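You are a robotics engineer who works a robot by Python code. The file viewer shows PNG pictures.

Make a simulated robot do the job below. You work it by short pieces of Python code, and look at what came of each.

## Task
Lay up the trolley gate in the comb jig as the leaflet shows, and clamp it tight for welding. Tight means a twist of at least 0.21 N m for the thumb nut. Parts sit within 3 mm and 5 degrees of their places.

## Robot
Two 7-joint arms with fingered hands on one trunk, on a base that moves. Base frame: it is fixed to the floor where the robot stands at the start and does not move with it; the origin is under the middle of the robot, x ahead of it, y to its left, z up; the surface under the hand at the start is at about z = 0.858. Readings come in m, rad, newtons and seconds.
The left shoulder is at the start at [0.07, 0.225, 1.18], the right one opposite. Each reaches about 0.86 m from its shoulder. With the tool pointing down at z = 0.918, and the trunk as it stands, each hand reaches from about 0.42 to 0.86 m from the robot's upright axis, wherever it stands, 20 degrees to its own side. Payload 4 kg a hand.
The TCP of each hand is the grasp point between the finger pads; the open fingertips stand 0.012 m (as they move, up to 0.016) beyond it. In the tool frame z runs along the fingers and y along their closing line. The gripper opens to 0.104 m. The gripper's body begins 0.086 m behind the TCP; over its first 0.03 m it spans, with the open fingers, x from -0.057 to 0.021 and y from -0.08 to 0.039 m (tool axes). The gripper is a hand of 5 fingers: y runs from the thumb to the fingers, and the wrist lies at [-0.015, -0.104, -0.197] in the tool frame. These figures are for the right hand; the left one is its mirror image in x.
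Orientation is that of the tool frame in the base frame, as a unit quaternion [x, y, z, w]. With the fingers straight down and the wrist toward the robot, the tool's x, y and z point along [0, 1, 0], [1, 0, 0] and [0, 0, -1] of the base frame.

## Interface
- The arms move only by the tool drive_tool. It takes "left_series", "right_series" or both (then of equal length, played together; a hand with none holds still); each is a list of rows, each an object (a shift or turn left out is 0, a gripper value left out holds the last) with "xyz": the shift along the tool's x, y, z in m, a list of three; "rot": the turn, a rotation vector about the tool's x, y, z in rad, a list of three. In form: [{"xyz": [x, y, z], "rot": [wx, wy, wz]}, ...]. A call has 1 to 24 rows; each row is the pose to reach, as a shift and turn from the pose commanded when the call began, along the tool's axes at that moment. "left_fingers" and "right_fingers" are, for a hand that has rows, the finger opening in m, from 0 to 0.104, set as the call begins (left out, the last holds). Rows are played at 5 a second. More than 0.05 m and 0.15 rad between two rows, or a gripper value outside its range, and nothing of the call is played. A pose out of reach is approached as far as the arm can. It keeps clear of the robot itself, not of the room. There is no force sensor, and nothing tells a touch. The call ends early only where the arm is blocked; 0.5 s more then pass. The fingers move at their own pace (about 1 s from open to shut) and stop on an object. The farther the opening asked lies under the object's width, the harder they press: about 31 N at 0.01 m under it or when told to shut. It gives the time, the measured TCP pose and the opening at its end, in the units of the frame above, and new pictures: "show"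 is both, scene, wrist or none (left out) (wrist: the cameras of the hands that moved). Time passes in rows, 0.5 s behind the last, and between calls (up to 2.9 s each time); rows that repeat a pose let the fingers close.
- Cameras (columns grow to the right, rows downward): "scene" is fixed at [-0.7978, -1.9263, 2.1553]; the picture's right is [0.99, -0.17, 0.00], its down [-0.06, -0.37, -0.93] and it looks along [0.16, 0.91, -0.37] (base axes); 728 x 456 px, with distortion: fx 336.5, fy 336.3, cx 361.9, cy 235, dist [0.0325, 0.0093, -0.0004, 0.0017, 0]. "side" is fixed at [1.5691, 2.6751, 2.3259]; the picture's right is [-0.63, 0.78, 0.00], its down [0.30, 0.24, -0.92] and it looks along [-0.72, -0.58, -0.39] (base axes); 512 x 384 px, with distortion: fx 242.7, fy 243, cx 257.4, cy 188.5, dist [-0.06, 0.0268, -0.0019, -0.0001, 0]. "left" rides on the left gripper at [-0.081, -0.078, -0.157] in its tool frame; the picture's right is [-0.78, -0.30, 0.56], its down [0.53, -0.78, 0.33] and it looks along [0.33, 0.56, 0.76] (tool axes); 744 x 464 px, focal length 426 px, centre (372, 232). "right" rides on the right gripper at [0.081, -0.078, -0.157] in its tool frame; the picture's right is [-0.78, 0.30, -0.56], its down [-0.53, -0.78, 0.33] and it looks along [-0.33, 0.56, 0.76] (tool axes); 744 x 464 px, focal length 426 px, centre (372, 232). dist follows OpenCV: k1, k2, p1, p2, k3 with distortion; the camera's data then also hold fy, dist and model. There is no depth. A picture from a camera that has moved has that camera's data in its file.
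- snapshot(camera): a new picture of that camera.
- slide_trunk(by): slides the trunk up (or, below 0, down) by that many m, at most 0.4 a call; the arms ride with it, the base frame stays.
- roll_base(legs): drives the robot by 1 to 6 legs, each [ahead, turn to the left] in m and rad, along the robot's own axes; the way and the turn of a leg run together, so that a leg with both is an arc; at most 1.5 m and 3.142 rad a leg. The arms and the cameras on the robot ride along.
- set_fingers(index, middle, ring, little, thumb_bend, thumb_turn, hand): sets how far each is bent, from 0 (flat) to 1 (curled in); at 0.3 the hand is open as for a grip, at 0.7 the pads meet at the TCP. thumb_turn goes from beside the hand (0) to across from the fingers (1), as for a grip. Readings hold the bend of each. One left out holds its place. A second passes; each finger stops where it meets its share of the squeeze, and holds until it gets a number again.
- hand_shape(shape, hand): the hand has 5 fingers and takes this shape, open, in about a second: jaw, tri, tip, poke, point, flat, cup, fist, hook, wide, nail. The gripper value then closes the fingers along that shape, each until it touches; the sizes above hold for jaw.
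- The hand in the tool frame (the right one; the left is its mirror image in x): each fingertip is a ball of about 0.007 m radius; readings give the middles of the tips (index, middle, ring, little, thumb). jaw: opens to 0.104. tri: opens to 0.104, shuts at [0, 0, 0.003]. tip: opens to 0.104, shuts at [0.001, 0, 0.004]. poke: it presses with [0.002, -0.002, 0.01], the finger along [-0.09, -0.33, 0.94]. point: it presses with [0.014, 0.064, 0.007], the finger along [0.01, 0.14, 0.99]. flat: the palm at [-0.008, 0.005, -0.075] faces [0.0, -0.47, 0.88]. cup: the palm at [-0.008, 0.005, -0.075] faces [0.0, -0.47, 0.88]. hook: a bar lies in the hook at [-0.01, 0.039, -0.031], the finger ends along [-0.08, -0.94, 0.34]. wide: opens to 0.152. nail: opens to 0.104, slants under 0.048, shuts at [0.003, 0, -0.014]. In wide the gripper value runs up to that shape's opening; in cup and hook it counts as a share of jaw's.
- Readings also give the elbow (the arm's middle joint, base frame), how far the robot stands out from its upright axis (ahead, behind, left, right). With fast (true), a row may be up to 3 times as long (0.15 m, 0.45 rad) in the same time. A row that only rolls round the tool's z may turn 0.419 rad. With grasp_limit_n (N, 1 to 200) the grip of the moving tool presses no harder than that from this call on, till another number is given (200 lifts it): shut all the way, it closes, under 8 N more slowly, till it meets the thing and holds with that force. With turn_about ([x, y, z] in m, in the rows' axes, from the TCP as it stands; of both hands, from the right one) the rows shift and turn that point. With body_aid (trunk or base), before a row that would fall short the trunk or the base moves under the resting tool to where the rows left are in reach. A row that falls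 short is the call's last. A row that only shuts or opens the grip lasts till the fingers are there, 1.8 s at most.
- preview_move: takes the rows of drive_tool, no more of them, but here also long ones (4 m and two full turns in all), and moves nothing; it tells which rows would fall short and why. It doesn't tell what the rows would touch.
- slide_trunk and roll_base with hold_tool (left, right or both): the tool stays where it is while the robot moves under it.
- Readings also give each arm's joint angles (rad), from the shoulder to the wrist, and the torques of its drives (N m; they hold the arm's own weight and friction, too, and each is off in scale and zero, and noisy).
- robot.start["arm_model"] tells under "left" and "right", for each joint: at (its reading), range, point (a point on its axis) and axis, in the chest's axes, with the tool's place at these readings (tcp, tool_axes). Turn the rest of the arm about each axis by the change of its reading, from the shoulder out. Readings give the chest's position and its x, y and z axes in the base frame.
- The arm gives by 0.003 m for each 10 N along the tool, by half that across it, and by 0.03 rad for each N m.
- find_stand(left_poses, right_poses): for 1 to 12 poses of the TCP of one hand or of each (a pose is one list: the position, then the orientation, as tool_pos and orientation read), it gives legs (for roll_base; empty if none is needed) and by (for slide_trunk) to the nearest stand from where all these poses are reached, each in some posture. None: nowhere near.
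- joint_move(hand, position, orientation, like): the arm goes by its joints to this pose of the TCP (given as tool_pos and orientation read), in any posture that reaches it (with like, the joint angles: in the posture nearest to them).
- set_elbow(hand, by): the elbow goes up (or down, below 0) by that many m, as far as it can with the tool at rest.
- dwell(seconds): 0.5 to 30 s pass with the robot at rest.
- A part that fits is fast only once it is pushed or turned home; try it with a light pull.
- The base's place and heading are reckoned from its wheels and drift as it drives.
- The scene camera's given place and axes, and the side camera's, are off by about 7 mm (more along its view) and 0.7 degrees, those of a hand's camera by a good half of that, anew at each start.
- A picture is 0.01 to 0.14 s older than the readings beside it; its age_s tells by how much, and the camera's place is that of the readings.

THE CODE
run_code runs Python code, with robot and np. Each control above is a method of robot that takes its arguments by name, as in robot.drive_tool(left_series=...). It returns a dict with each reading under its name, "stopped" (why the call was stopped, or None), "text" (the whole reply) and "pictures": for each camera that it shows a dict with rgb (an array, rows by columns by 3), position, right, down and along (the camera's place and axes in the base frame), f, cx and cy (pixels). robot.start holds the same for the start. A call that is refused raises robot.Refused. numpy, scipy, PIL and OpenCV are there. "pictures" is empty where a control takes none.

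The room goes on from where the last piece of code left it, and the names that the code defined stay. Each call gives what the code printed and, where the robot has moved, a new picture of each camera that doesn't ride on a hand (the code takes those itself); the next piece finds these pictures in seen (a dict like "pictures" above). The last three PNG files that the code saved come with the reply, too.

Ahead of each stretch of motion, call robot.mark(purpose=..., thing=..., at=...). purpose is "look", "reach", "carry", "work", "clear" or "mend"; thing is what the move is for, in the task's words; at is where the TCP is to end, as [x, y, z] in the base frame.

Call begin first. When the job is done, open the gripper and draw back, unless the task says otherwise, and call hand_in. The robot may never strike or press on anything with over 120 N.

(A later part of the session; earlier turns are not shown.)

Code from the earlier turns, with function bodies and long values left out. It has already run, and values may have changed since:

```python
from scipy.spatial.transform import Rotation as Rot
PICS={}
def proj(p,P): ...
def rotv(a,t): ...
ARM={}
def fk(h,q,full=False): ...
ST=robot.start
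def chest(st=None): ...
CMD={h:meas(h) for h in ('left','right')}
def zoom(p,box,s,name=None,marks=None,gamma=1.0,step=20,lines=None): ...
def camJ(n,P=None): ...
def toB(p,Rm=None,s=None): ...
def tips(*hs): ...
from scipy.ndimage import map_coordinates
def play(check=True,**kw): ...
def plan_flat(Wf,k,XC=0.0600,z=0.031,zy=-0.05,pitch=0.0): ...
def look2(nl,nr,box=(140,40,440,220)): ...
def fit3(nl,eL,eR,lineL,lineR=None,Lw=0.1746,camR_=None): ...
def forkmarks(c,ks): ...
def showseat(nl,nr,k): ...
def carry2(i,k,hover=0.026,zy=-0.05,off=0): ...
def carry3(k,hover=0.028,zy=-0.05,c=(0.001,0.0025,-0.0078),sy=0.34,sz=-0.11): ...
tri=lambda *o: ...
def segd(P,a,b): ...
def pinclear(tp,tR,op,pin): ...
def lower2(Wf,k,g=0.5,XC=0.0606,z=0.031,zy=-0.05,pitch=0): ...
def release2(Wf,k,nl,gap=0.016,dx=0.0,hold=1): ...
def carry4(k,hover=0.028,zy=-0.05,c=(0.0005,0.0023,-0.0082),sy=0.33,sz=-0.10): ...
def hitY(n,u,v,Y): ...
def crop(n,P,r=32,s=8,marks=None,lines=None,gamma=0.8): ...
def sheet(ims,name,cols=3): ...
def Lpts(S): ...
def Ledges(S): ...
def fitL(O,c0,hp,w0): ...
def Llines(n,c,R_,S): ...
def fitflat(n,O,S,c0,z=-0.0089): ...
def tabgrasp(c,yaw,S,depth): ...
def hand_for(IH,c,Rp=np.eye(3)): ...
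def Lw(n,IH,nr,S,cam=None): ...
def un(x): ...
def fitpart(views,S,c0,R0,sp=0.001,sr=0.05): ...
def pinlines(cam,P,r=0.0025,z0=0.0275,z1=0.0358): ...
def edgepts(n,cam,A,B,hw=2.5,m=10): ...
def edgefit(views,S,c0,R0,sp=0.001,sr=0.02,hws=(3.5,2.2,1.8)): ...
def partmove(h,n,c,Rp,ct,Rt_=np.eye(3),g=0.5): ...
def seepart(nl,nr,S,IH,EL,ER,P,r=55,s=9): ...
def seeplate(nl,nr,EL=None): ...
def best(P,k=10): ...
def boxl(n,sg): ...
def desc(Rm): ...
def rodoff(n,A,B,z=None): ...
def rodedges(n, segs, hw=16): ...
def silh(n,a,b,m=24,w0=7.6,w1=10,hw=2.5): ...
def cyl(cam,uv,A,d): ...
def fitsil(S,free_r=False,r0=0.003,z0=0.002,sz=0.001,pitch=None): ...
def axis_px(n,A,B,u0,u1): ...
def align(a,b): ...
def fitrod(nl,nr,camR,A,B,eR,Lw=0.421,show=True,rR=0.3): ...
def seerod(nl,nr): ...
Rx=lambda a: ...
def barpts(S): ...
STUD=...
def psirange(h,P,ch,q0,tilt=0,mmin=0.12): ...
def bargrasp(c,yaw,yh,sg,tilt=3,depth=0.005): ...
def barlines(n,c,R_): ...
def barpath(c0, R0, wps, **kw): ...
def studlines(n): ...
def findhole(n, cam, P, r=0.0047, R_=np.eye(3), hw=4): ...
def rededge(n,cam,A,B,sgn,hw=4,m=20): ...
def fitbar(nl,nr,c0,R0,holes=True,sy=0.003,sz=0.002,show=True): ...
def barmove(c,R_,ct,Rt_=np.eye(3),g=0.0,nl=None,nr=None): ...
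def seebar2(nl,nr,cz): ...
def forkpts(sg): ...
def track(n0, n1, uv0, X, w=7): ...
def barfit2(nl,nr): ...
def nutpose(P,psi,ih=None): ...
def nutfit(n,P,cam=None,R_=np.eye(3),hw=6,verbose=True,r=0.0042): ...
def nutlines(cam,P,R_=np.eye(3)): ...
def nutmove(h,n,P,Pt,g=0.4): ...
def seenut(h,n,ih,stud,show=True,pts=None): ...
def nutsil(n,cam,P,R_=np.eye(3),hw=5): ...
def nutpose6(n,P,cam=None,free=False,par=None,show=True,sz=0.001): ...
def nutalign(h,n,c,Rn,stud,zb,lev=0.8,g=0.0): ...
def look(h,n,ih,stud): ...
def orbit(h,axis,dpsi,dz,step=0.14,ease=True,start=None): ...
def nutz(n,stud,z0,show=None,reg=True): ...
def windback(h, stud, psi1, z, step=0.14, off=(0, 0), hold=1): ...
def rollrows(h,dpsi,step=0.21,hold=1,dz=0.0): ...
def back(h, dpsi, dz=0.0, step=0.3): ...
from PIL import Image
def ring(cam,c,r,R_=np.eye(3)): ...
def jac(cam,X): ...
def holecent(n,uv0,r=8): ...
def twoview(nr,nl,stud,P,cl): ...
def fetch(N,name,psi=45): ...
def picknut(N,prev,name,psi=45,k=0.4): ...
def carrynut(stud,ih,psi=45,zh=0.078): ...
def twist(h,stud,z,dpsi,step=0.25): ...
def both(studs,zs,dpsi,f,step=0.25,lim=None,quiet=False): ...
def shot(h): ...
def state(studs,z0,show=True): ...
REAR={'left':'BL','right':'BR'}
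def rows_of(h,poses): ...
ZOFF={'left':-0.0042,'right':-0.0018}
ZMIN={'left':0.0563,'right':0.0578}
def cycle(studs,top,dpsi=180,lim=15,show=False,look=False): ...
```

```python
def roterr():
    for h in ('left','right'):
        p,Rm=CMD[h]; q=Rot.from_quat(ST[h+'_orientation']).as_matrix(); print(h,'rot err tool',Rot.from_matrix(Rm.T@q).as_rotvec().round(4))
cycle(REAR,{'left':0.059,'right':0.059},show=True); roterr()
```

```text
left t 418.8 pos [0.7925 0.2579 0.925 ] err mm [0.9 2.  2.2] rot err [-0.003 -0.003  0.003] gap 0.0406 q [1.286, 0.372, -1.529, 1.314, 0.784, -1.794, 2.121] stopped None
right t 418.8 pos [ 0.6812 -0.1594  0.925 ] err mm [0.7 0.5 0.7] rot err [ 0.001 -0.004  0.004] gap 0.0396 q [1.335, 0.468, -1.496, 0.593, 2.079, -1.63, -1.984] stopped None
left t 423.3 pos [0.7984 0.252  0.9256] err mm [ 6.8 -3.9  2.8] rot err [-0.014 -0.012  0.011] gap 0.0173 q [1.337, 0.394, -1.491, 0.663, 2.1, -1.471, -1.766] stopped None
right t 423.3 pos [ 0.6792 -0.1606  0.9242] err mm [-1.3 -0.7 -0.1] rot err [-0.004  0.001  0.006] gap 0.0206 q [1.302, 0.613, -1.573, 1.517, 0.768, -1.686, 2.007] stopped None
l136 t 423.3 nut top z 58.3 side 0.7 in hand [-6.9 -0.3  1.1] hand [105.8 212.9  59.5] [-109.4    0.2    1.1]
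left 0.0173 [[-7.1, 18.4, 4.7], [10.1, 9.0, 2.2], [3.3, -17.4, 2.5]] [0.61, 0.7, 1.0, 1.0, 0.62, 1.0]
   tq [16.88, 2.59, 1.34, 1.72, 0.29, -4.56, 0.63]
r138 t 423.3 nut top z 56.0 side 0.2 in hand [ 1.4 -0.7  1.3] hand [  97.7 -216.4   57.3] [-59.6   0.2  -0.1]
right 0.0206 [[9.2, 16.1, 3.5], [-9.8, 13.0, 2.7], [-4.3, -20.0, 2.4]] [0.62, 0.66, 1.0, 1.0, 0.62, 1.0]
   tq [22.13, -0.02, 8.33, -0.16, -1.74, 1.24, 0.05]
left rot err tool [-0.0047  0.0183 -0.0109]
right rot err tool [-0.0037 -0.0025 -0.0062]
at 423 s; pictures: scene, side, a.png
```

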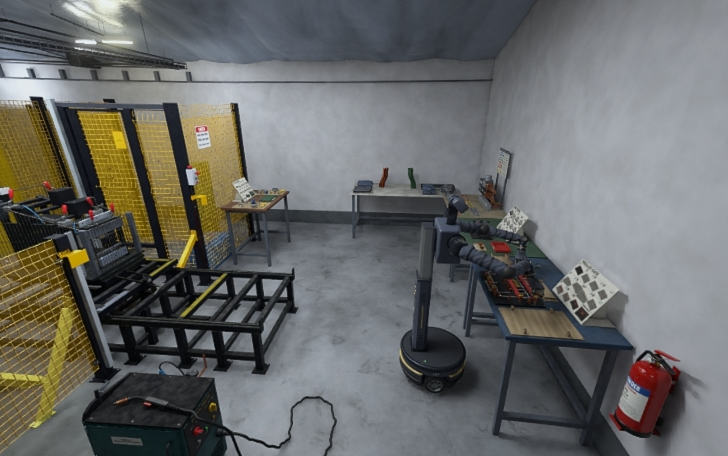

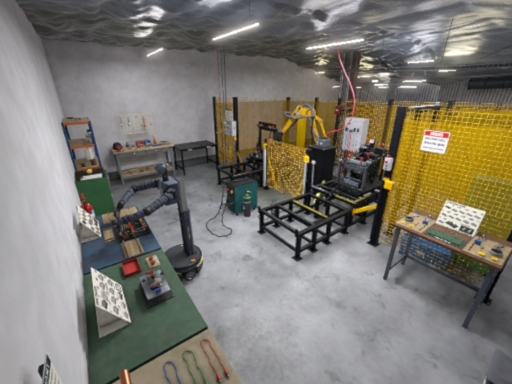

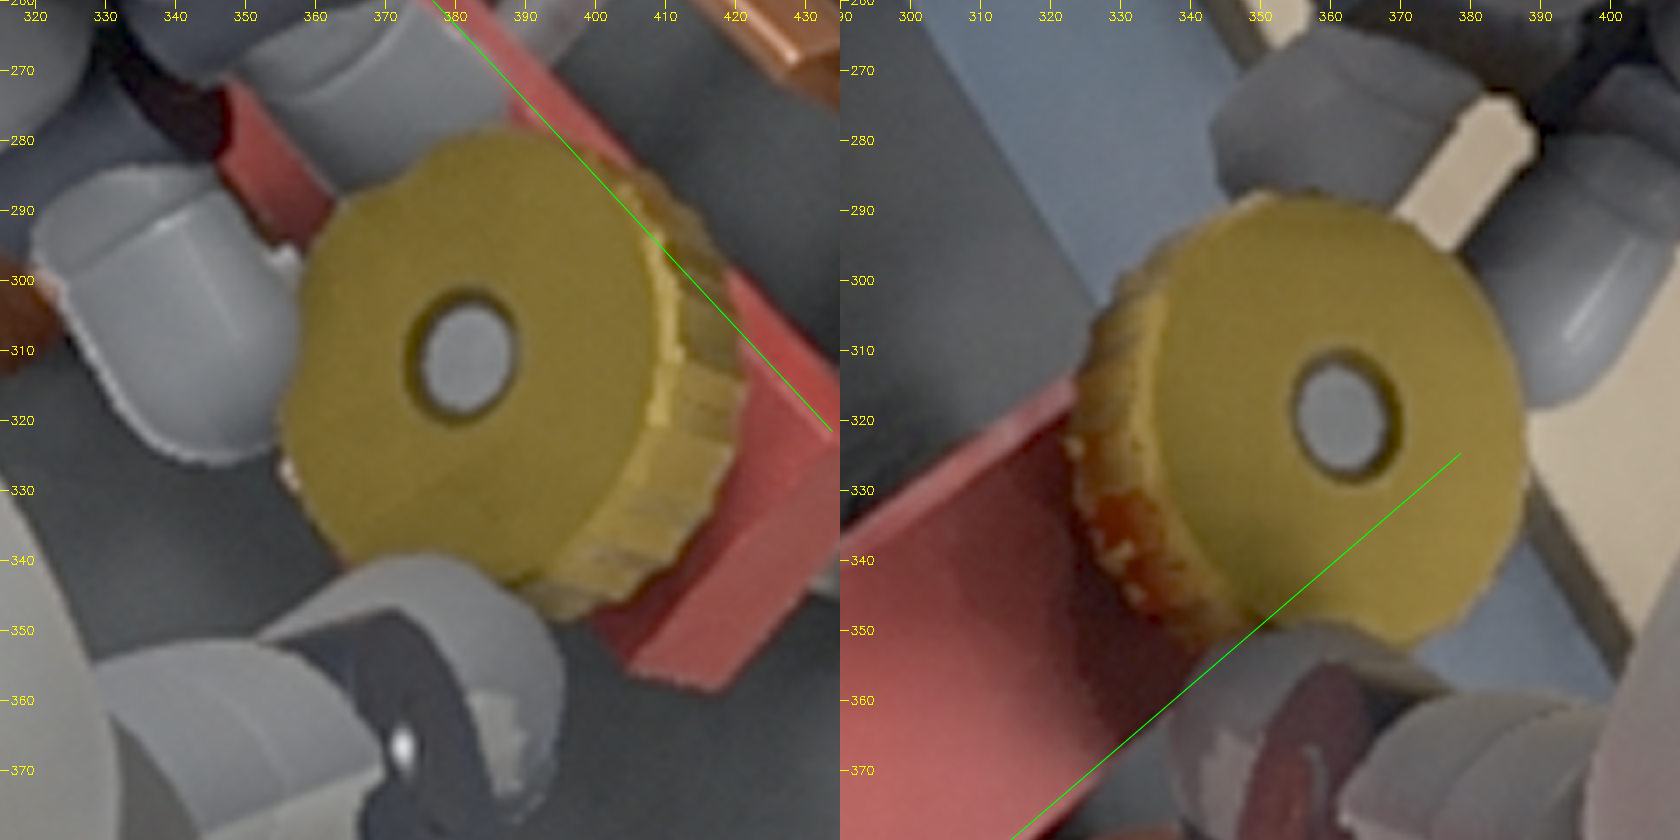

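```python
def wrench(h,st,refs,stud,verbose=True):
    q=np.array(st[h+'_joint angles']); cp,cR=chest(st); p,Rm,pts,axs=fk(h,q,True)
    pts=pts@cR.T+cp; axs=axs@cR.T; tcp=cR@p+cp
    A=toB(np.r_[STUD[stud],0.054]); pts=pts+(np.array(st[h+'_tool_pos'])-tcp)
    J=np.c_[np.cross(axs,A-pts),axs]
    R0=np.array([s[h+'_joint torques'] for s in refs]); d=np.array(st[h+'_joint torques'])-R0.mean(0)
    sg=np.array([1.3,1.4,0.7,0.6,0.35,0.25,0.04])
    M=np.vstack([J/sg[:,None],np.c_[np.zeros((2,3)),np.eye(3)[:2]]/0.06]); y=np.r_[d/sg,0,0]
    C=np.linalg.inv(M.T@M); x=C@M.T@y
    if verbose: print(h,'force on nut',x[:3].round(1),'moment',x[3:].round(2),'+-',np.sqrt(np.diag(C))[[0,1,2,5]].round(2),'res',(M@x-y).round(1),'d',d.round(2))
    return x
S=lambda *ns:[PICS[n]['st'] for n in ns]
LREF=S('l129','l131','l133','l134','l135'); RREF=S('r131','r133','r135','r136','r137')
print(np.array([s['left_joint torques'] for s in LREF]).std(0).round(2),np.array([s['right_joint torques'] for s in RREF]).std(0).round(2))
wrench('left',ST,LREF,'BL'); wrench('right',ST,RREF,'BR')
for s in LREF: wrench('left',s,LREF,'BL')
for s in RREF: wrench('right',s,RREF,'BR')
```

```text
[0.43 1.14 0.23 0.58 0.31 0.17 0.06] [0.93 1.17 0.45 0.39 0.25 0.27 0.01]
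left force on nut [-15.9   7.9   0.8] moment [-0.    0.   -0.18] +- [1.   1.19 1.73 0.08] res [ 0.2  0.3  0.   0.8 -0.5  0.1  0.  -0.1  0. ] d [-5.48  1.01 -2.95  0.87  0.04 -4.12  0.58]
right force on nut [11.2  0.2 -0.6] moment [0.   0.   0.04] +- [1.26 1.13 1.75 0.08] res [-0.4  0.   0.1  0.3 -0.4 -0.1  0.   0.   0. ] d [ 3.79 -2.07  2.16 -0.8  -1.36  1.99  0.41]
left force on nut [-0.5  0.2  1. ] moment [-0.   -0.   -0.02] +- [1.02 1.2  1.74 0.07] res [ 0.2 -0.3 -0.3 -0.2  0.1 -0.   0.  -0.  -0. ] d [ 0.04  0.43  0.35  0.28  0.08 -0.14  0.01]
left force on nut [-2.1 -2.1 -0.9] moment [ 0.   -0.    0.07] +- [1.03 1.21 1.74 0.07] res [-0.1  0.1  0.1 -0.3  0.3 -0.  -0.   0.1 -0. ] d [-0.83 -1.65 -0.09  0.94  0.39 -0.11  0.11]
left force on nut [1.  2.7 0.4] moment [ 0.   -0.   -0.02] +- [1.02 1.2  1.74 0.07] res [-0.1 -0.   0.1 -0.1  0.  -0.  -0.   0.  -0. ] d [ 0.4   1.82 -0.37 -0.79 -0.57 -0.1  -0.02]
left force on nut [0.5 0.  0.1] moment [-0.    0.   -0.04] +- [1.02 1.21 1.73 0.07] res [ 0.1  0.1 -0.   0.2 -0.1  0.   0.  -0.   0. ] d [ 0.16 -0.02  0.07 -0.2   0.    0.07 -0.05]
left force on nut [ 1.  -0.8 -0.5] moment [-0.  0.  0.] +- [1.02 1.2  1.73 0.07] res [-0.1  0.2  0.2  0.3 -0.2  0.   0.  -0.   0. ] d [ 0.22 -0.56  0.03 -0.21  0.08  0.3  -0.05]
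right force on nut [ 0.2  0.6 -2. ] moment [ 0.   -0.    0.01] +- [1.24 1.12 1.75 0.08] res [ 0.1 -0.6  0.  -0.5  0.2 -0.1 -0.   0.  -0.1] d [-1.18  0.49 -0.5   0.4   0.19  0.22 -0.01]
right force on nut [0.9 2.  1.3] moment [-0.    0.    0.04] +- [1.24 1.12 1.75 0.08] res [-0.1  0.7  0.   0.4 -0.1  0.1  0.  -0.   0. ] d [ 0.96 -2.23  0.77  0.48  0.05  0.38  0.01]
right force on nut [-1.  -0.  -0.8] moment [ 0.    0.   -0.05] +- [1.24 1.12 1.76 0.08] res [ 0.  -0.  -0.1  0.2 -0.1 -0.   0.   0.   0. ] d [-0.77  0.28 -0.34 -0.09  0.28 -0.17 -0.01]
right force on nut [-0.2 -1.9  1.7] moment [ 0.   -0.    0.01] +- [1.26 1.14 1.74 0.08] res [-0.1 -0.1  0.1 -0.  -0.1 -0.  -0.   0.  -0. ] d [ 1.17  1.22  0.21 -0.57 -0.41 -0.35  0.01]
right force on nut [ 0.1 -0.7 -0.2] moment [-0.   -0.   -0.01] +- [1.25 1.13 1.75 0.08] res [ 0.1  0.1  0.  -0.1  0.1  0.  -0.  -0.  -0. ] d [-0.16  0.26 -0.14 -0.21 -0.13 -0.09  0.01]
at 423 s; pictures: none, as the robot has not moved
```

```python
zs={'left':0.0563,'right':0.0578}
both(REAR,zs,70,0.040,step=0.25)
A0={h:shot(h) for h in REAR}
play(left=[CMD['left']],right=[CMD['right']],lf=0.0,rf=0.0,grasp_limit_n=200)
A1={h:shot(h) for h in REAR}
def pair(N,f='a.png'):
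    ims=[zoom(PICS[N[h]],(290,260,410,380) if h=='right' else (315,260,435,380),7,None,step=10,gamma=0.6) for h in ('left','right') if h in N]; sheet(ims,f,2)
for h in REAR: tips(h); wrench(h,ST,S(A0[h]),REAR[h])
pair(A0,'a.png'); pair(A1,'b.png'); print(A0,A1)
```

```text
left t 426.1 pos [0.7924 0.2569 0.9251] err mm [0.8 1.  2.3] rot err [-0.008 -0.002 -0.004] gap 0.0414 q [1.44, 0.777, -1.772, 1.482, 1.508, -0.616, -0.009] stopped None
right t 426.1 pos [ 0.6826 -0.1589  0.926 ] err mm [2.1 1.  1.7] rot err [-0.006  0.003  0.003] gap 0.0414 q [1.365, 0.923, -1.682, 1.672, 0.913, -0.833, 0.878] stopped None
left t 427.8 pos [0.7928 0.2569 0.9252] err mm [1.2 1.  2.4] rot err [-0.009 -0.005 -0.004] gap 0.0181 q [1.438, 0.777, -1.772, 1.48, 1.511, -0.616, -0.014] stopped None
right t 427.8 pos [ 0.6825 -0.1592  0.9257] err mm [2.  0.7 1.4] rot err [-0.006  0.003 -0.001] gap 0.0203 q [1.365, 0.923, -1.681, 1.672, 0.911, -0.834, 0.881] stopped None
left 0.0181 [[-7.6, 17.8, 4.0], [7.6, 17.1, 3.9], [0.0, -17.8, 2.7]] [0.61, 0.63, 0.99, 1.0, 0.62, 1.0]
left force on nut [-0.4 -1.  -0.1] moment [-0.   -0.    0.11] +- [1.51 1.55 2.16 0.08] res [-0.1 -0.3  0.1 -0.3  0.4 -0.1 -0.  -0.  -0. ] d [-0.01 -0.19  0.05  0.53  0.06  0.14  0.13]
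right 0.0203 [[8.7, 16.0, 3.8], [-8.9, 16.5, 3.7], [0.4, -21.7, 3.1]] [0.63, 0.64, 0.98, 0.99, 0.59, 1.0]
right force on nut [-0.3  0.5  0.4] moment [-0.    0.    0.06] +- [2.06 0.87 2.17 0.07] res [-0.8  0.9  0.4  0.1 -0.1  0.3  0.  -0.1  0. ] d [ 1.11 -1.51 -0.15  0.24  0.08  0.02 -0.03]
{'left': 'l137', 'right': 'r139'} {'left': 'l138', 'right': 'r140'}
at 428 s; pictures: scene, side, a.png, b.png
```

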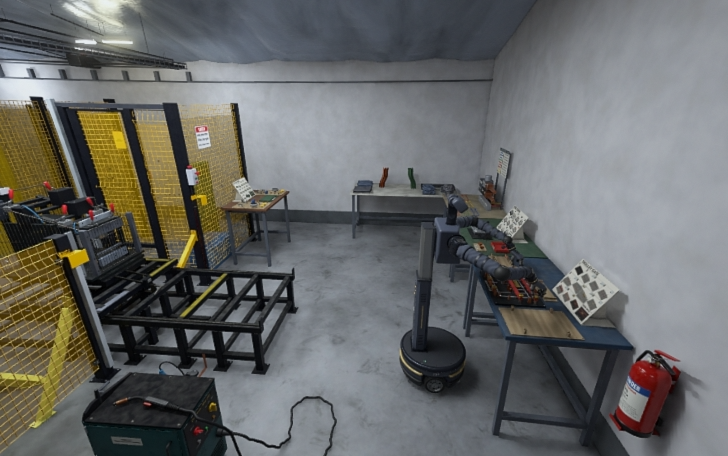

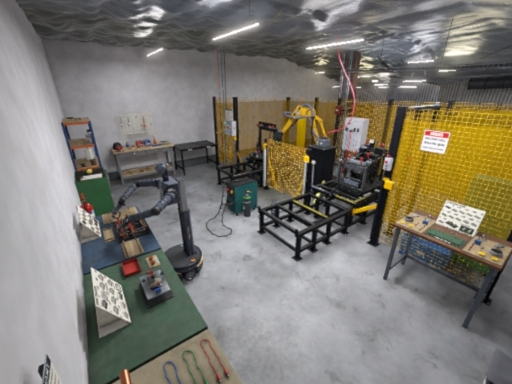

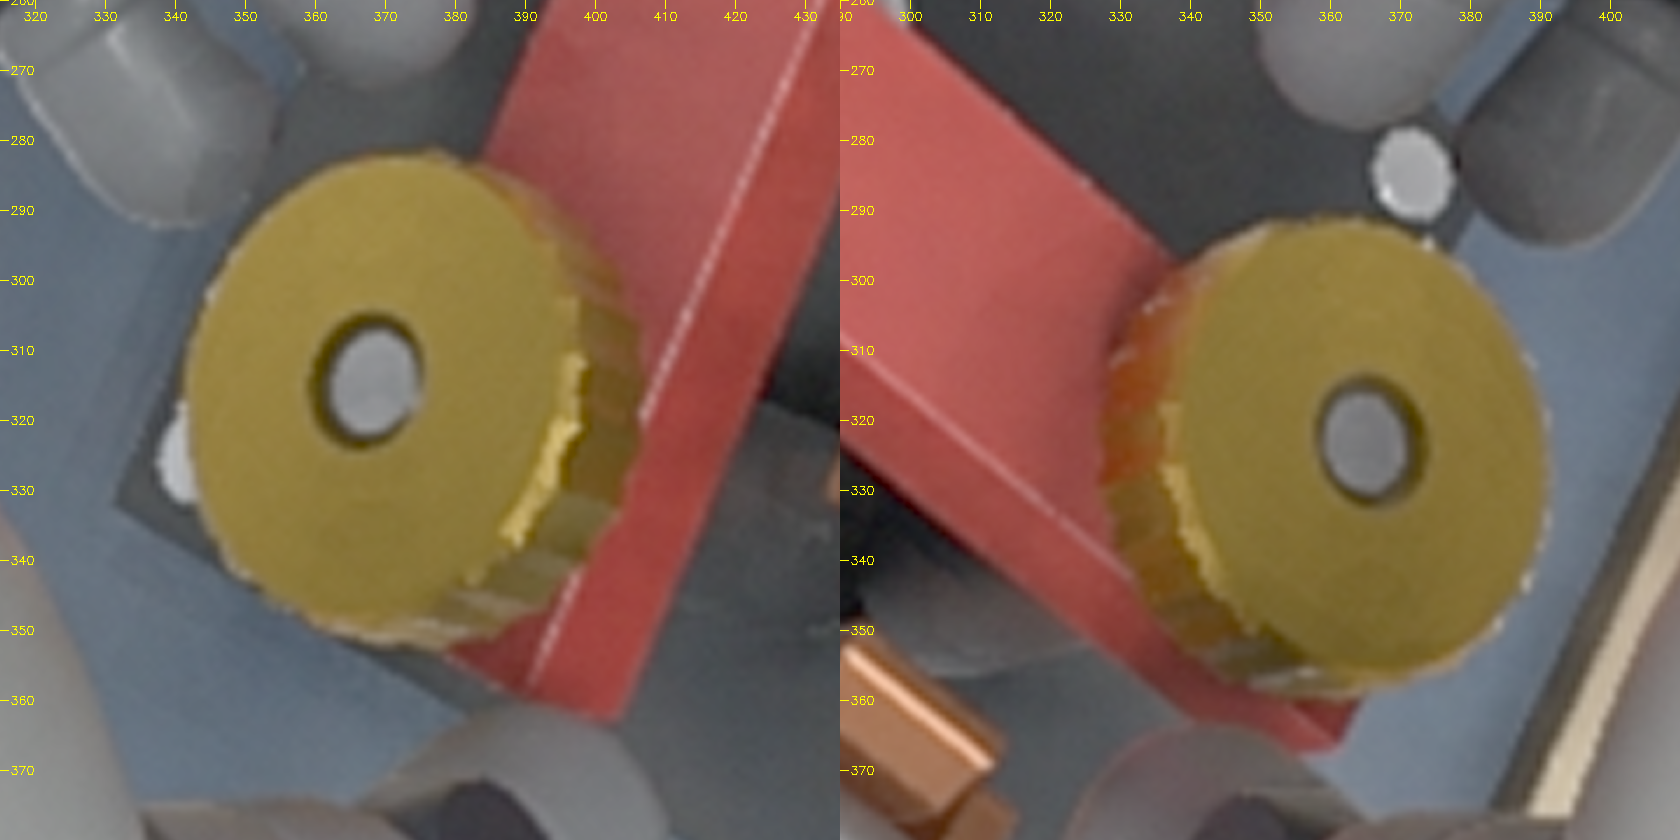

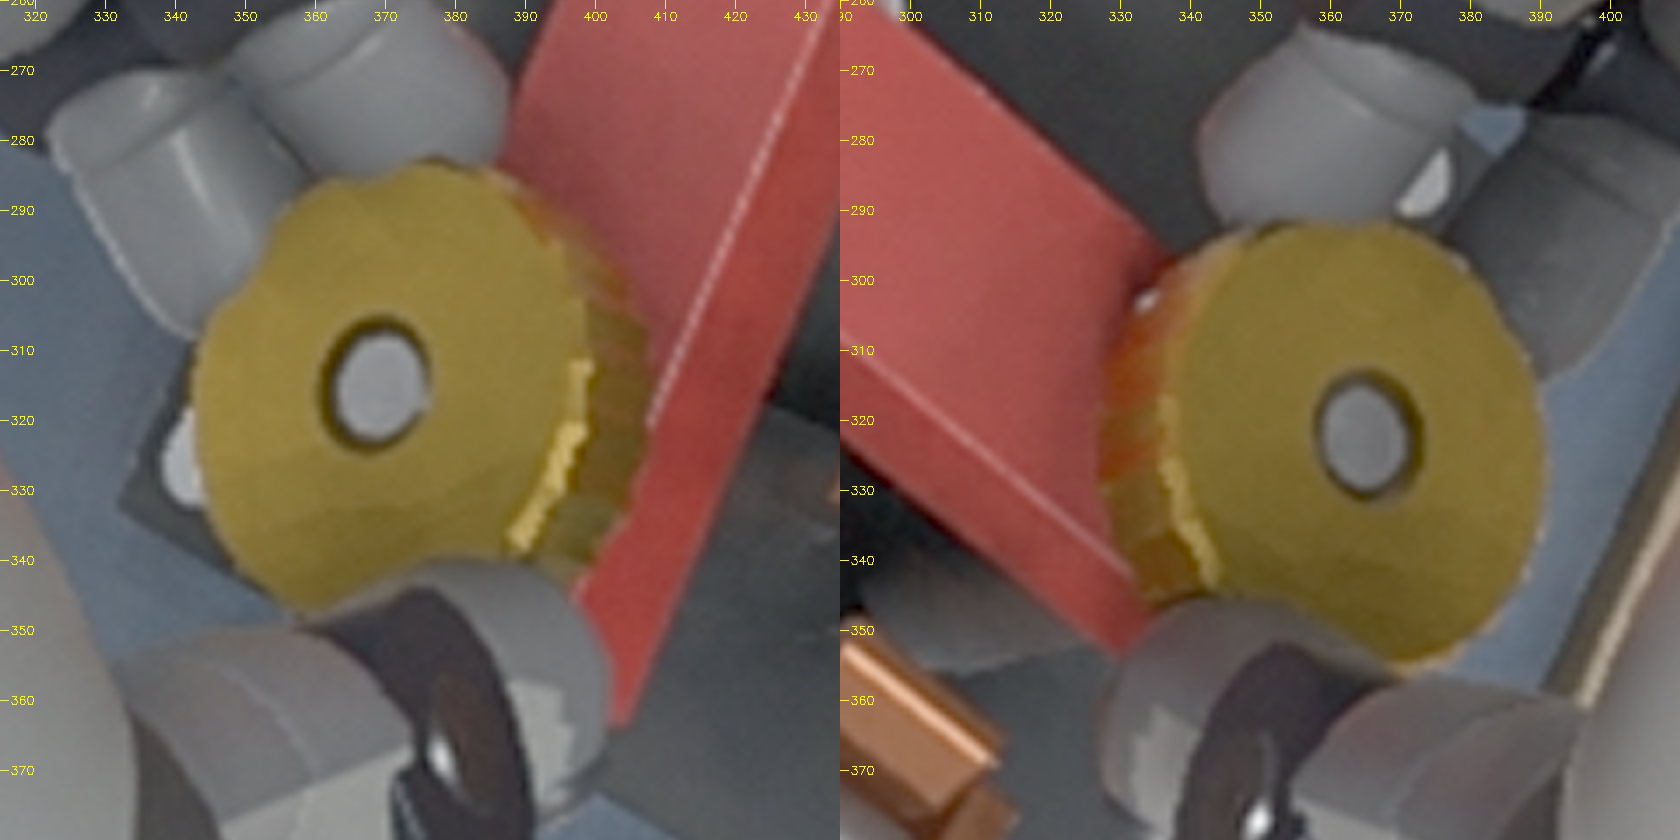

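```python
both(REAR,zs,-35,0.0,step=0.12)
A2={h:shot(h) for h in REAR}
for h in REAR: tips(h); wrench(h,ST,S(A0[h],A1[h]),REAR[h])
roterr(); pair(A2,'a.png'); print(A2)
```

```text
left t 429.9 pos [0.7937 0.2578 0.9248] err mm [2.1 1.9 2. ] rot err [-0.006 -0.002  0.007] gap 0.0174 q [1.307, 0.663, -1.524, 1.154, 1.99, -0.988, -1.054] stopped None
right t 429.9 pos [ 0.6835 -0.1579  0.9234] err mm [ 3.   2.  -0.9] rot err [ 0.001 -0.002  0.009] gap 0.0162 q [1.311, 0.796, -1.614, 1.682, 0.7, -1.285, 1.538] stopped None
left 0.0174 [[-11.4, 18.2, 3.8], [13.1, 12.7, 3.1], [-8.0, -15.2, 2.2]] [0.61, 0.66, 1.0, 1.0, 0.62, 0.98]
left force on nut [-3.5 -0.2  1.6] moment [-0.01  0.   -0.39] +- [0.96 1.39 1.75 0.07] res [-0.3 -0.5  0.7  0.3 -1.  -0.2  0.1 -0.1  0. ] d [ 0.23 -0.52 -0.56  1.38  0.86 -0.76 -0.16]
right 0.0162 [[11.2, 12.2, 2.7], [-8.3, 17.4, 4.1], [-8.6, -18.1, 1.5]] [0.66, 0.63, 1.0, 1.0, 0.59, 1.0]
right force on nut [-5.6 -3.4  2.3] moment [-0.01 -0.01 -0.38] +- [1.63 0.94 1.9  0.07] res [-0.2  0.2  0.9 -0.8  1.1  0.2 -0.1 -0.1 -0.1] d [-0.02  3.08 -1.4  -0.55 -0.26 -1.62  0.06]
left rot err tool [-0.006   0.002  -0.0072]
right rot err tool [-0.0008  0.0018 -0.0091]
{'left': 'l139', 'right': 'r141'}
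at 430 s; pictures: scene, side, a.png
```

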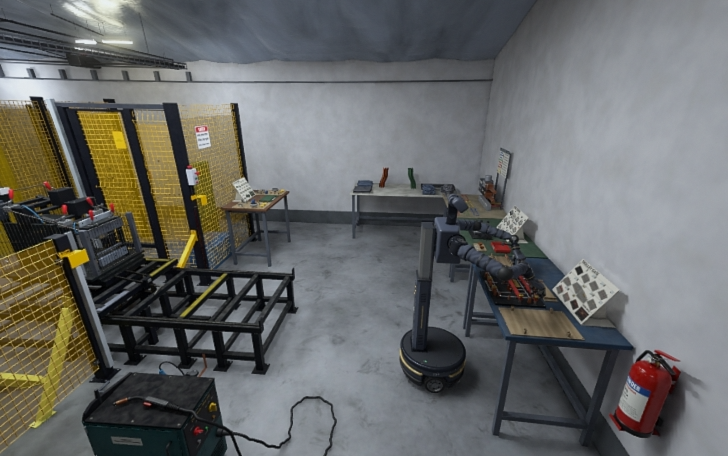

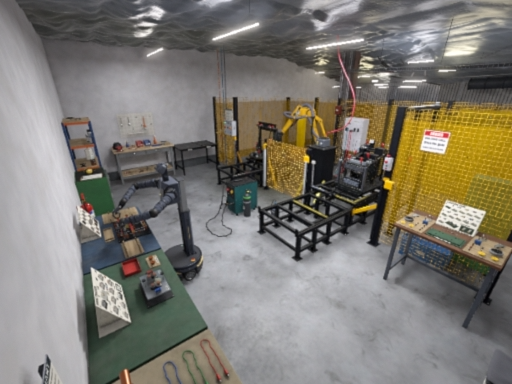

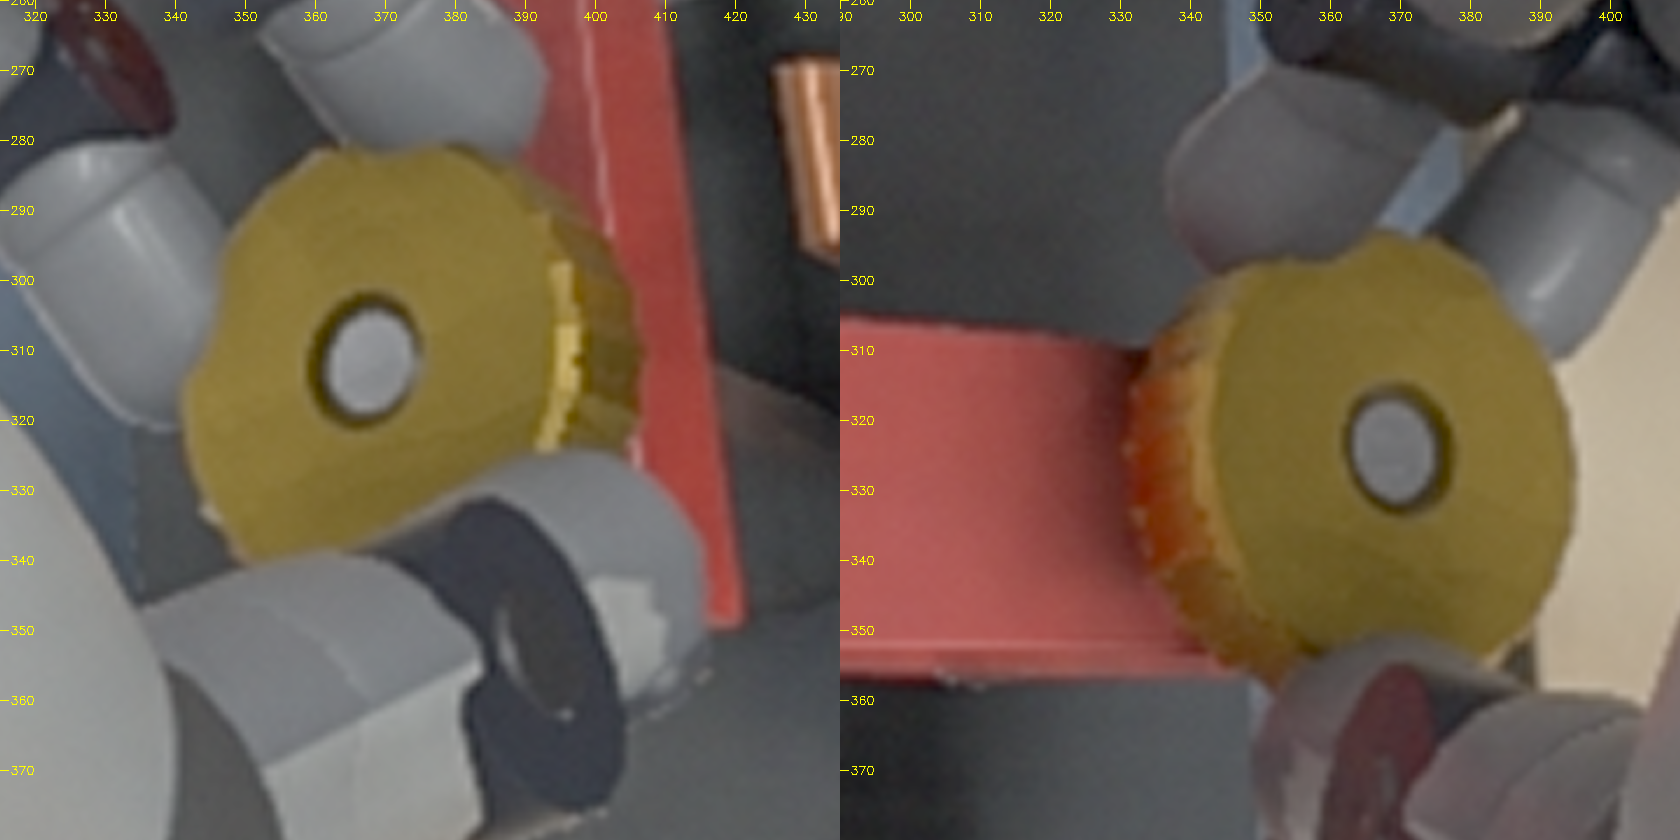

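```python
def gravrows(h,st):
    q=np.array(st[h+'_joint angles']); A_=ARM[h]; Rm=np.eye(3); t=np.zeros(3); pts=[]; axs=[]; Rs=[]
    for i in range(7):
        pts.append(Rm@A_['pt'][i]+t); axs.append(Rm@A_['ax'][i]); Ri=rotv(A_['ax'][i],q[i]-A_['at'][i]); t=Rm@(A_['pt'][i]-Ri@A_['pt'][i])+t; Rm=Rm@Ri; Rs.append(Rm)
    gz=np.array([0,0,9.81]); out=[]
    for j in range(7):
        f=[]
        for i in range(j,7): f+= [axs[j]@np.cross(Rs[i][:,k],gz) for k in range(3)]
        out.append(np.r_[f,1.0])
    return out
GM={}
def fitgrav(h,skip=()):
    seen_=set(); sts=[]
    for n,p in PICS.items():
        st=p.get('st')
        if not st or n in skip or h+'_joint torques' not in st: continue
        key=tuple(st[h+'_joint angles'])
        if key in seen_: continue
        seen_.add(key); sts.append(st)
    X=[gravrows(h,s) for s in sts]; Y=np.array([s[h+'_joint torques'] for s in sts]); co=[]; sd=[]
    for j in range(7):
        M=np.array([x[j] for x in X]); w=np.ones(len(M))
        for it in range(12):
            c=np.linalg.lstsq(np.vstack([M*w[:,None],1e-2*np.eye(M.shape[1])]),np.r_[Y[:,j]*w,np.zeros(M.shape[1])],rcond=None)[0]; e=Y[:,j]-M@c; s_=1.48*np.median(abs(e)); w=1/np.sqrt(1+(e/(2*s_))**4)
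        co.append(c); sd.append(s_)
    GM[h]=(co,np.array(sd)); print(h,len(sts),np.round(sd,3))
for h in REAR: fitgrav(h,skip=('l136','r138','l139','r141'))
def wrench2(h,st,stud):
    co,sd=GM[h]; ref={h+'_joint torques':[r_@c for r_,c in zip(gravrows(h,st),co)]}
    return wrench(h,st,[ref],stud)
for h,ns in (('left',('l129','l131','l133','l134','l135','l136','l137','l138','l139')),('right',('r131','r133','r135','r136','r137','r138','r139','r140','r141'))):
    for n in ns: print(n,end=' '); wrench2(h,PICS[n]['st'],REAR[h])
```

```text
left 125 [0.365 0.435 0.217 0.302 0.087 0.089 0.044]
right 125 [0.28  0.478 0.237 0.195 0.08  0.101 0.034]
l129 left force on nut [-0.1  2.4  2.5] moment [ 0.    0.   -0.06] +- [1.02 1.2  1.74 0.07] res [ 0.1  0.4 -0.3  0.4  0.1  0.1  0.   0.   0. ] d [ 1.05  0.71  0.37 -0.54 -0.23 -0.42  0.01]
l131 left force on nut [-1.8  0.1  0.7] moment [0.   0.   0.04] +- [1.03 1.21 1.74 0.07] res [-0.3  0.8  0.1  0.2  0.4  0.1 -0.   0.1  0. ] d [ 0.23 -1.37 -0.07  0.17  0.08 -0.39  0.11]
l133 left force on nut [1.3 4.9 2. ] moment [ 0.    0.   -0.06] +- [1.02 1.2  1.74 0.07] res [-0.3  0.7  0.1  0.4  0.1  0.1 -0.   0.   0. ] d [ 1.46  2.11 -0.39 -1.5  -0.88 -0.38 -0.02]
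l134 left force on nut [0.6 1.9 1.6] moment [ 0.    0.   -0.08] +- [1.02 1.21 1.73 0.07] res [-0.2  0.6  0.1  0.3  0.2  0.1 -0.   0.   0. ] d [ 1.23  0.32  0.02 -0.59 -0.31 -0.2  -0.05]
l135 left force on nut [1.1 1.  1.1] moment [ 0.    0.   -0.04] +- [1.02 1.2  1.73 0.07] res [-0.3  0.7  0.2  0.3  0.1  0.1 -0.   0.   0. ] d [ 1.25 -0.19  0.06 -0.56 -0.22  0.04 -0.05]
l136 left force on nut [-16.1   9.5   2.3] moment [ 0.    0.   -0.23] +- [1.   1.19 1.73 0.08] res [-0.1  0.6  0.1  0.5  0.   0.1  0.   0.   0. ] d [-4.5   1.44 -2.96  0.8  -0.27 -4.4   0.58]
l137 left force on nut [-0.4 -0.2  0.1] moment [ 0.    0.   -0.06] +- [1.51 1.56 2.16 0.08] res [-0.   0.8 -0.3  0.4 -0.2  0.4  0.   0.1  0. ] d [-0.01 -1.38  0.17  0.    0.12 -0.11 -0.03]
l138 left force on nut [-0.8 -1.2  0. ] moment [0.   0.   0.05] +- [1.51 1.55 2.16 0.08] res [-0.1  0.6 -0.1  0.1  0.2  0.3 -0.   0.1  0. ] d [-0.01 -1.58  0.23  0.53  0.18  0.03  0.1 ]
l139 left force on nut [-1.9 -1.4  0.4] moment [-0.    0.   -0.28] +- [0.96 1.39 1.75 0.07] res [ 0.5  0.5 -0.5  0.6 -0.1  0.2  0.  -0.   0. ] d [-0.92 -2.15  0.37  0.89  0.45 -0.41 -0.13]
r131 right force on nut [-0.7  0.4 -2.7] moment [-0.   -0.   -0.01] +- [1.24 1.12 1.75 0.08] res [ 0.4 -0.2 -0.1 -0.4  0.3  0.  -0.  -0.  -0. ] d [-2.19  0.22 -0.83  0.32  0.33  0.01 -0.05]
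r133 right force on nut [-0.1  1.8  0.7] moment [-0.    0.    0.03] +- [1.24 1.12 1.75 0.08] res [ 0.2  1.  -0.1  0.5  0.   0.2  0.  -0.   0.1] d [-0.02 -2.51  0.48  0.38  0.19  0.18 -0.03]
r135 right force on nut [-2.  -0.1 -1.4] moment [-0.    0.   -0.06] +- [1.24 1.12 1.76 0.08] res [ 0.3  0.3 -0.3  0.2  0.   0.1  0.  -0.   0. ] d [-1.81  0.1  -0.63 -0.12  0.41 -0.37 -0.05]
r136 right force on nut [-1.1 -2.1  1.1] moment [-0.  0.  0.] +- [1.26 1.14 1.74 0.08] res [ 0.1  0.4 -0.1  0.2  0.   0.1  0.  -0.   0. ] d [ 0.26  0.87 -0.09 -0.73 -0.27 -0.55 -0.03]
r137 right force on nut [-0.9 -0.8 -0.9] moment [-0.    0.   -0.01] +- [1.25 1.13 1.75 0.08] res [ 0.4  0.5 -0.2  0.1  0.2  0.2  0.  -0.   0. ] d [-1.16 -0.04 -0.4  -0.32  0.01 -0.29 -0.03]
r138 right force on nut [10.2  0.  -1.3] moment [0.   0.   0.03] +- [1.26 1.13 1.75 0.08] res [-0.3  0.6 -0.1  0.6 -0.3  0.1  0.   0.   0.1] d [ 2.96 -2.51  1.84 -1.01 -1.22  1.78  0.37]
r139 right force on nut [-0.1 -0.2 -0.5] moment [ 0.   -0.   -0.05] +- [2.05 0.87 2.17 0.07] res [ 0.6 -0.4 -0.3 -0.1  0.2 -0.1 -0.   0.  -0. ] d [-1.02  0.79 -0.02 -0.08 -0.04 -0.08  0.03]
r140 right force on nut [-0.4  0.3 -0.1] moment [-0.  0.  0.] +- [2.06 0.87 2.17 0.07] res [-0.2  0.4  0.1  0.   0.1  0.2 -0.  -0.   0. ] d [ 0.08 -0.72 -0.18  0.16  0.04 -0.06  0.  ]
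r141 right force on nut [-3.8 -2.7  0.3] moment [-0.   -0.   -0.32] +- [1.63 0.94 1.9  0.07] res [ 0.3 -0.4  0.1 -0.4  0.4 -0.  -0.  -0.  -0.1] d [-1.2   3.03 -1.07 -0.73  0.04 -1.17  0.08]
at 430 s; pictures: none, as the robot has not moved
```

```python
both(REAR,zs,-20,0.0,step=0.10)
A3={h:shot(h) for h in REAR}
for h in REAR: tips(h); wrench2(h,ST,REAR[h])
roterr(); pair(A3,'a.png'); print(A3)
```

```text
left t 431.6 pos [0.7836 0.2605 0.9242] err mm [-8.   4.6  1.4] rot err [0.006 0.013 0.005] gap 0.0147 q [1.307, 0.538, -1.494, 0.915, 2.084, -1.278, -1.459] stopped None
right t 431.6 pos [ 0.672  -0.1667  0.9236] err mm [-8.5 -6.8 -0.7] rot err [-0.009  0.004 -0.013] gap 0.0121 q [1.3, 0.703, -1.597, 1.606, 0.717, -1.538, 1.824] stopped None
left 0.0147 [[-7.9, 7.5, 0.6], [2.9, 18.1, 4.0], [0.7, -15.9, 1.9]] [0.71, 0.61, 1.0, 1.0, 0.63, 1.0]
left force on nut [ 15.6 -10.1   0.7] moment [ 0.    0.   -0.16] +- [0.94 1.29 1.71 0.07] res [ 0.1  0.7 -0.2  0.6 -0.   0.2  0.   0.   0. ] d [ 6.04 -4.25  4.47 -1.29  0.25  3.98 -0.76]
right 0.0121 [[1.3, 13.1, 3.2], [-12.3, 1.9, -2.8], [-7.7, -6.5, -1.1]] [0.66, 0.73, 1.0, 1.0, 0.65, 1.0]
right force on nut [18.4 12.  -2.2] moment [0.   0.01 0.39] +- [1.44 1.05 1.81 0.08] res [-0.3  1.6 -0.5  1.3 -0.8  0.3  0.1  0.   0.2] d [  4.16 -12.7    4.87   2.48  -0.49   4.97   0.46]
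left rot err tool [ 0.0015 -0.0145 -0.0045]
right rot err tool [-0.0062 -0.0079  0.0126]
{'left': 'l140', 'right': 'r142'}
at 432 s; pictures: scene, side, a.png
```

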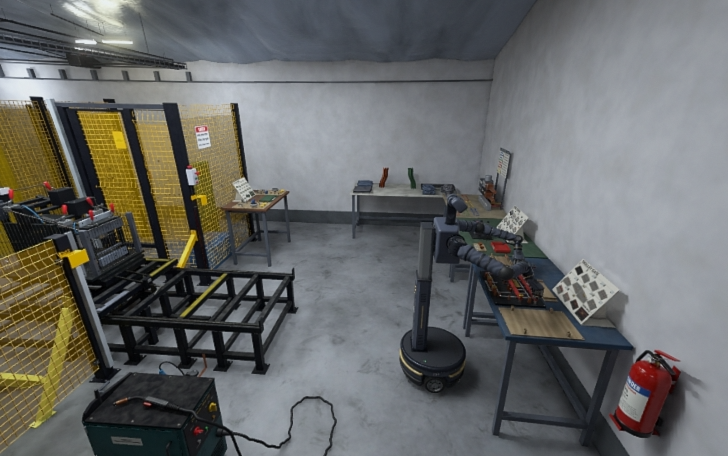

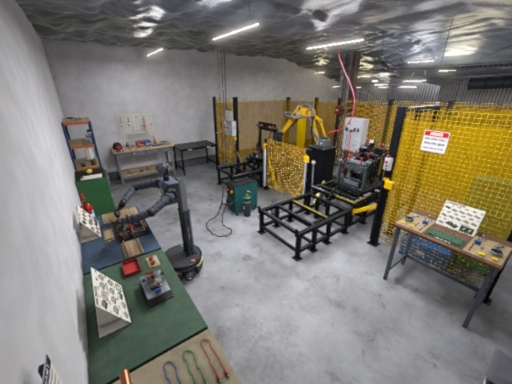

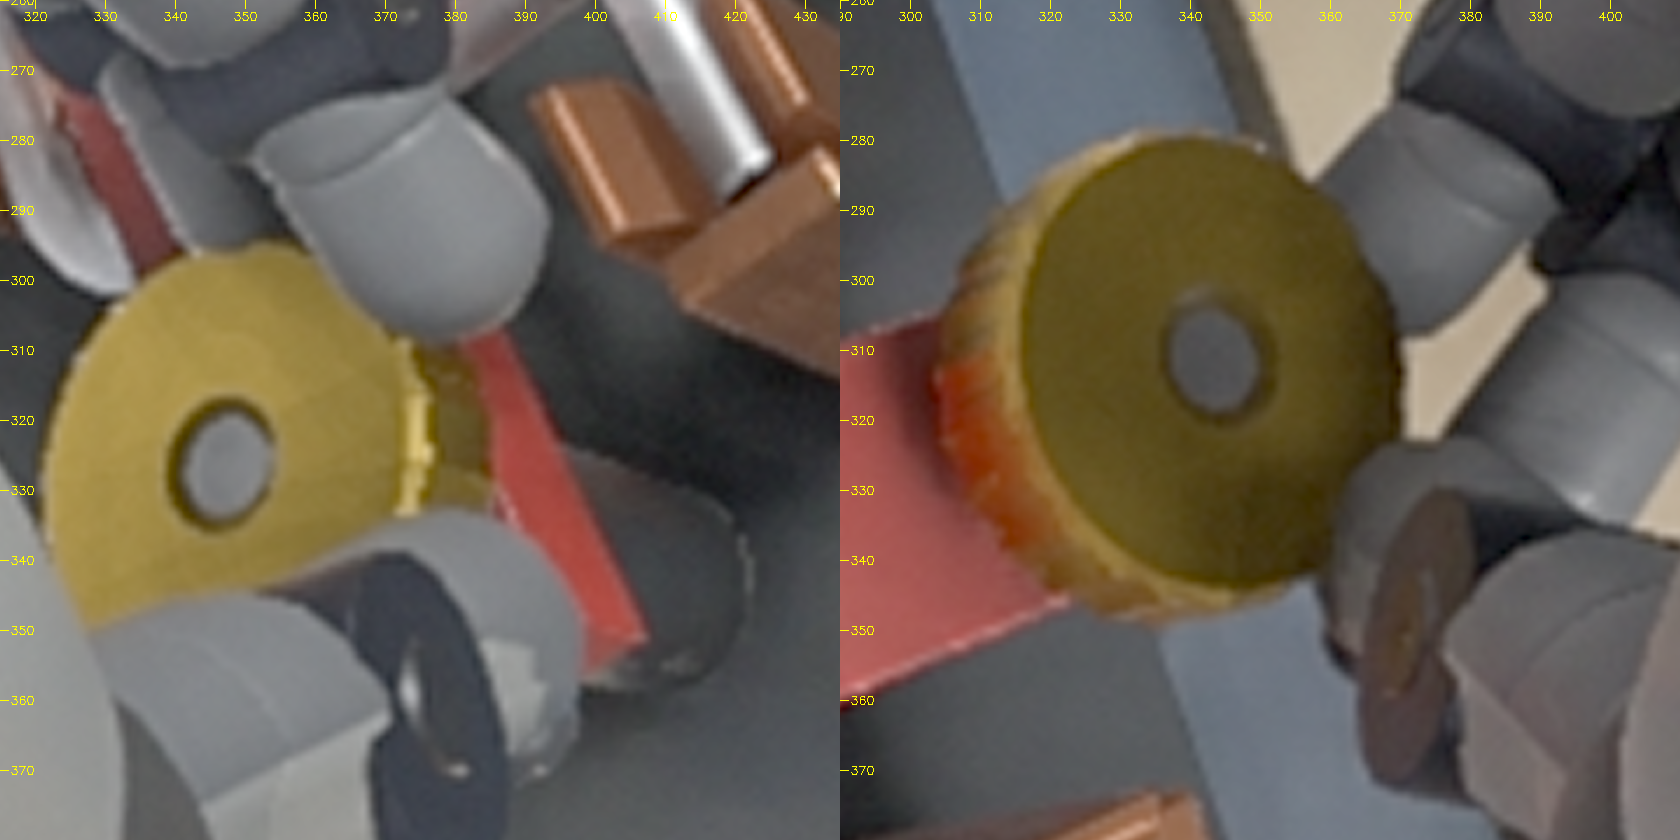

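```python
from PIL import ImageDraw
def unwrap(n,stud,z0=0.0585,ang=np.arange(0,360,0.25)):
    cam=camJ(n); P=nutfit(n,np.r_[STUD[stud],z0],hw=7,verbose=False); im=PICS[n]['rgb'].astype(float); t=np.radians(ang)
    prof=[(r_,0) for r_ in np.arange(0.0115,0.0144,0.0001)]+[(0.0143,-z) for z in np.arange(0,0.0115,0.00015)]
    out=[]
    for r_,dz in prof:
        uv=proj(cam,P+np.c_[r_*np.cos(t),r_*np.sin(t),dz+0*t]); out.append(np.stack([map_coordinates(im[...,c],[uv[:,1],uv[:,0]],order=3) for c in range(3)],-1))
    d=cam['position']-P; return np.array(out),np.degrees(np.arctan2(d[1],d[0]))%360
def strips(ns,stud,f,a0,a1):
    ang=np.arange(a0,a1,0.125); rows=[]
    for n in ns:
        U,az=unwrap(n,stud,ang=ang); U=255*np.clip(U/200,0,1)**0.7; I=Image.fromarray(U.astype(np.uint8)).resize((len(ang),len(U)*2),Image.BICUBIC); d=ImageDraw.Draw(I); d.text((3,3),n+' az %d'%az,fill=(0,255,255))
        for x in range(int(a0),int(a1),10): d.line([((x-a0)*8,0),((x-a0)*8,14)],fill=(0,255,0)); d.text(((x-a0)*8+2,14),str(x),fill=(0,255,0))
        rows.append(np.array(I))
    Image.fromarray(np.vstack(rows)).save(f)
strips(['r138','r139','r140','r141','r142'],'BR','a.png',40,230)
strips(['l136','l137','l138','l139','l140'],'BL','b.png',70,260)
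```

```text
at 432 s; pictures: a.png, b.png
```

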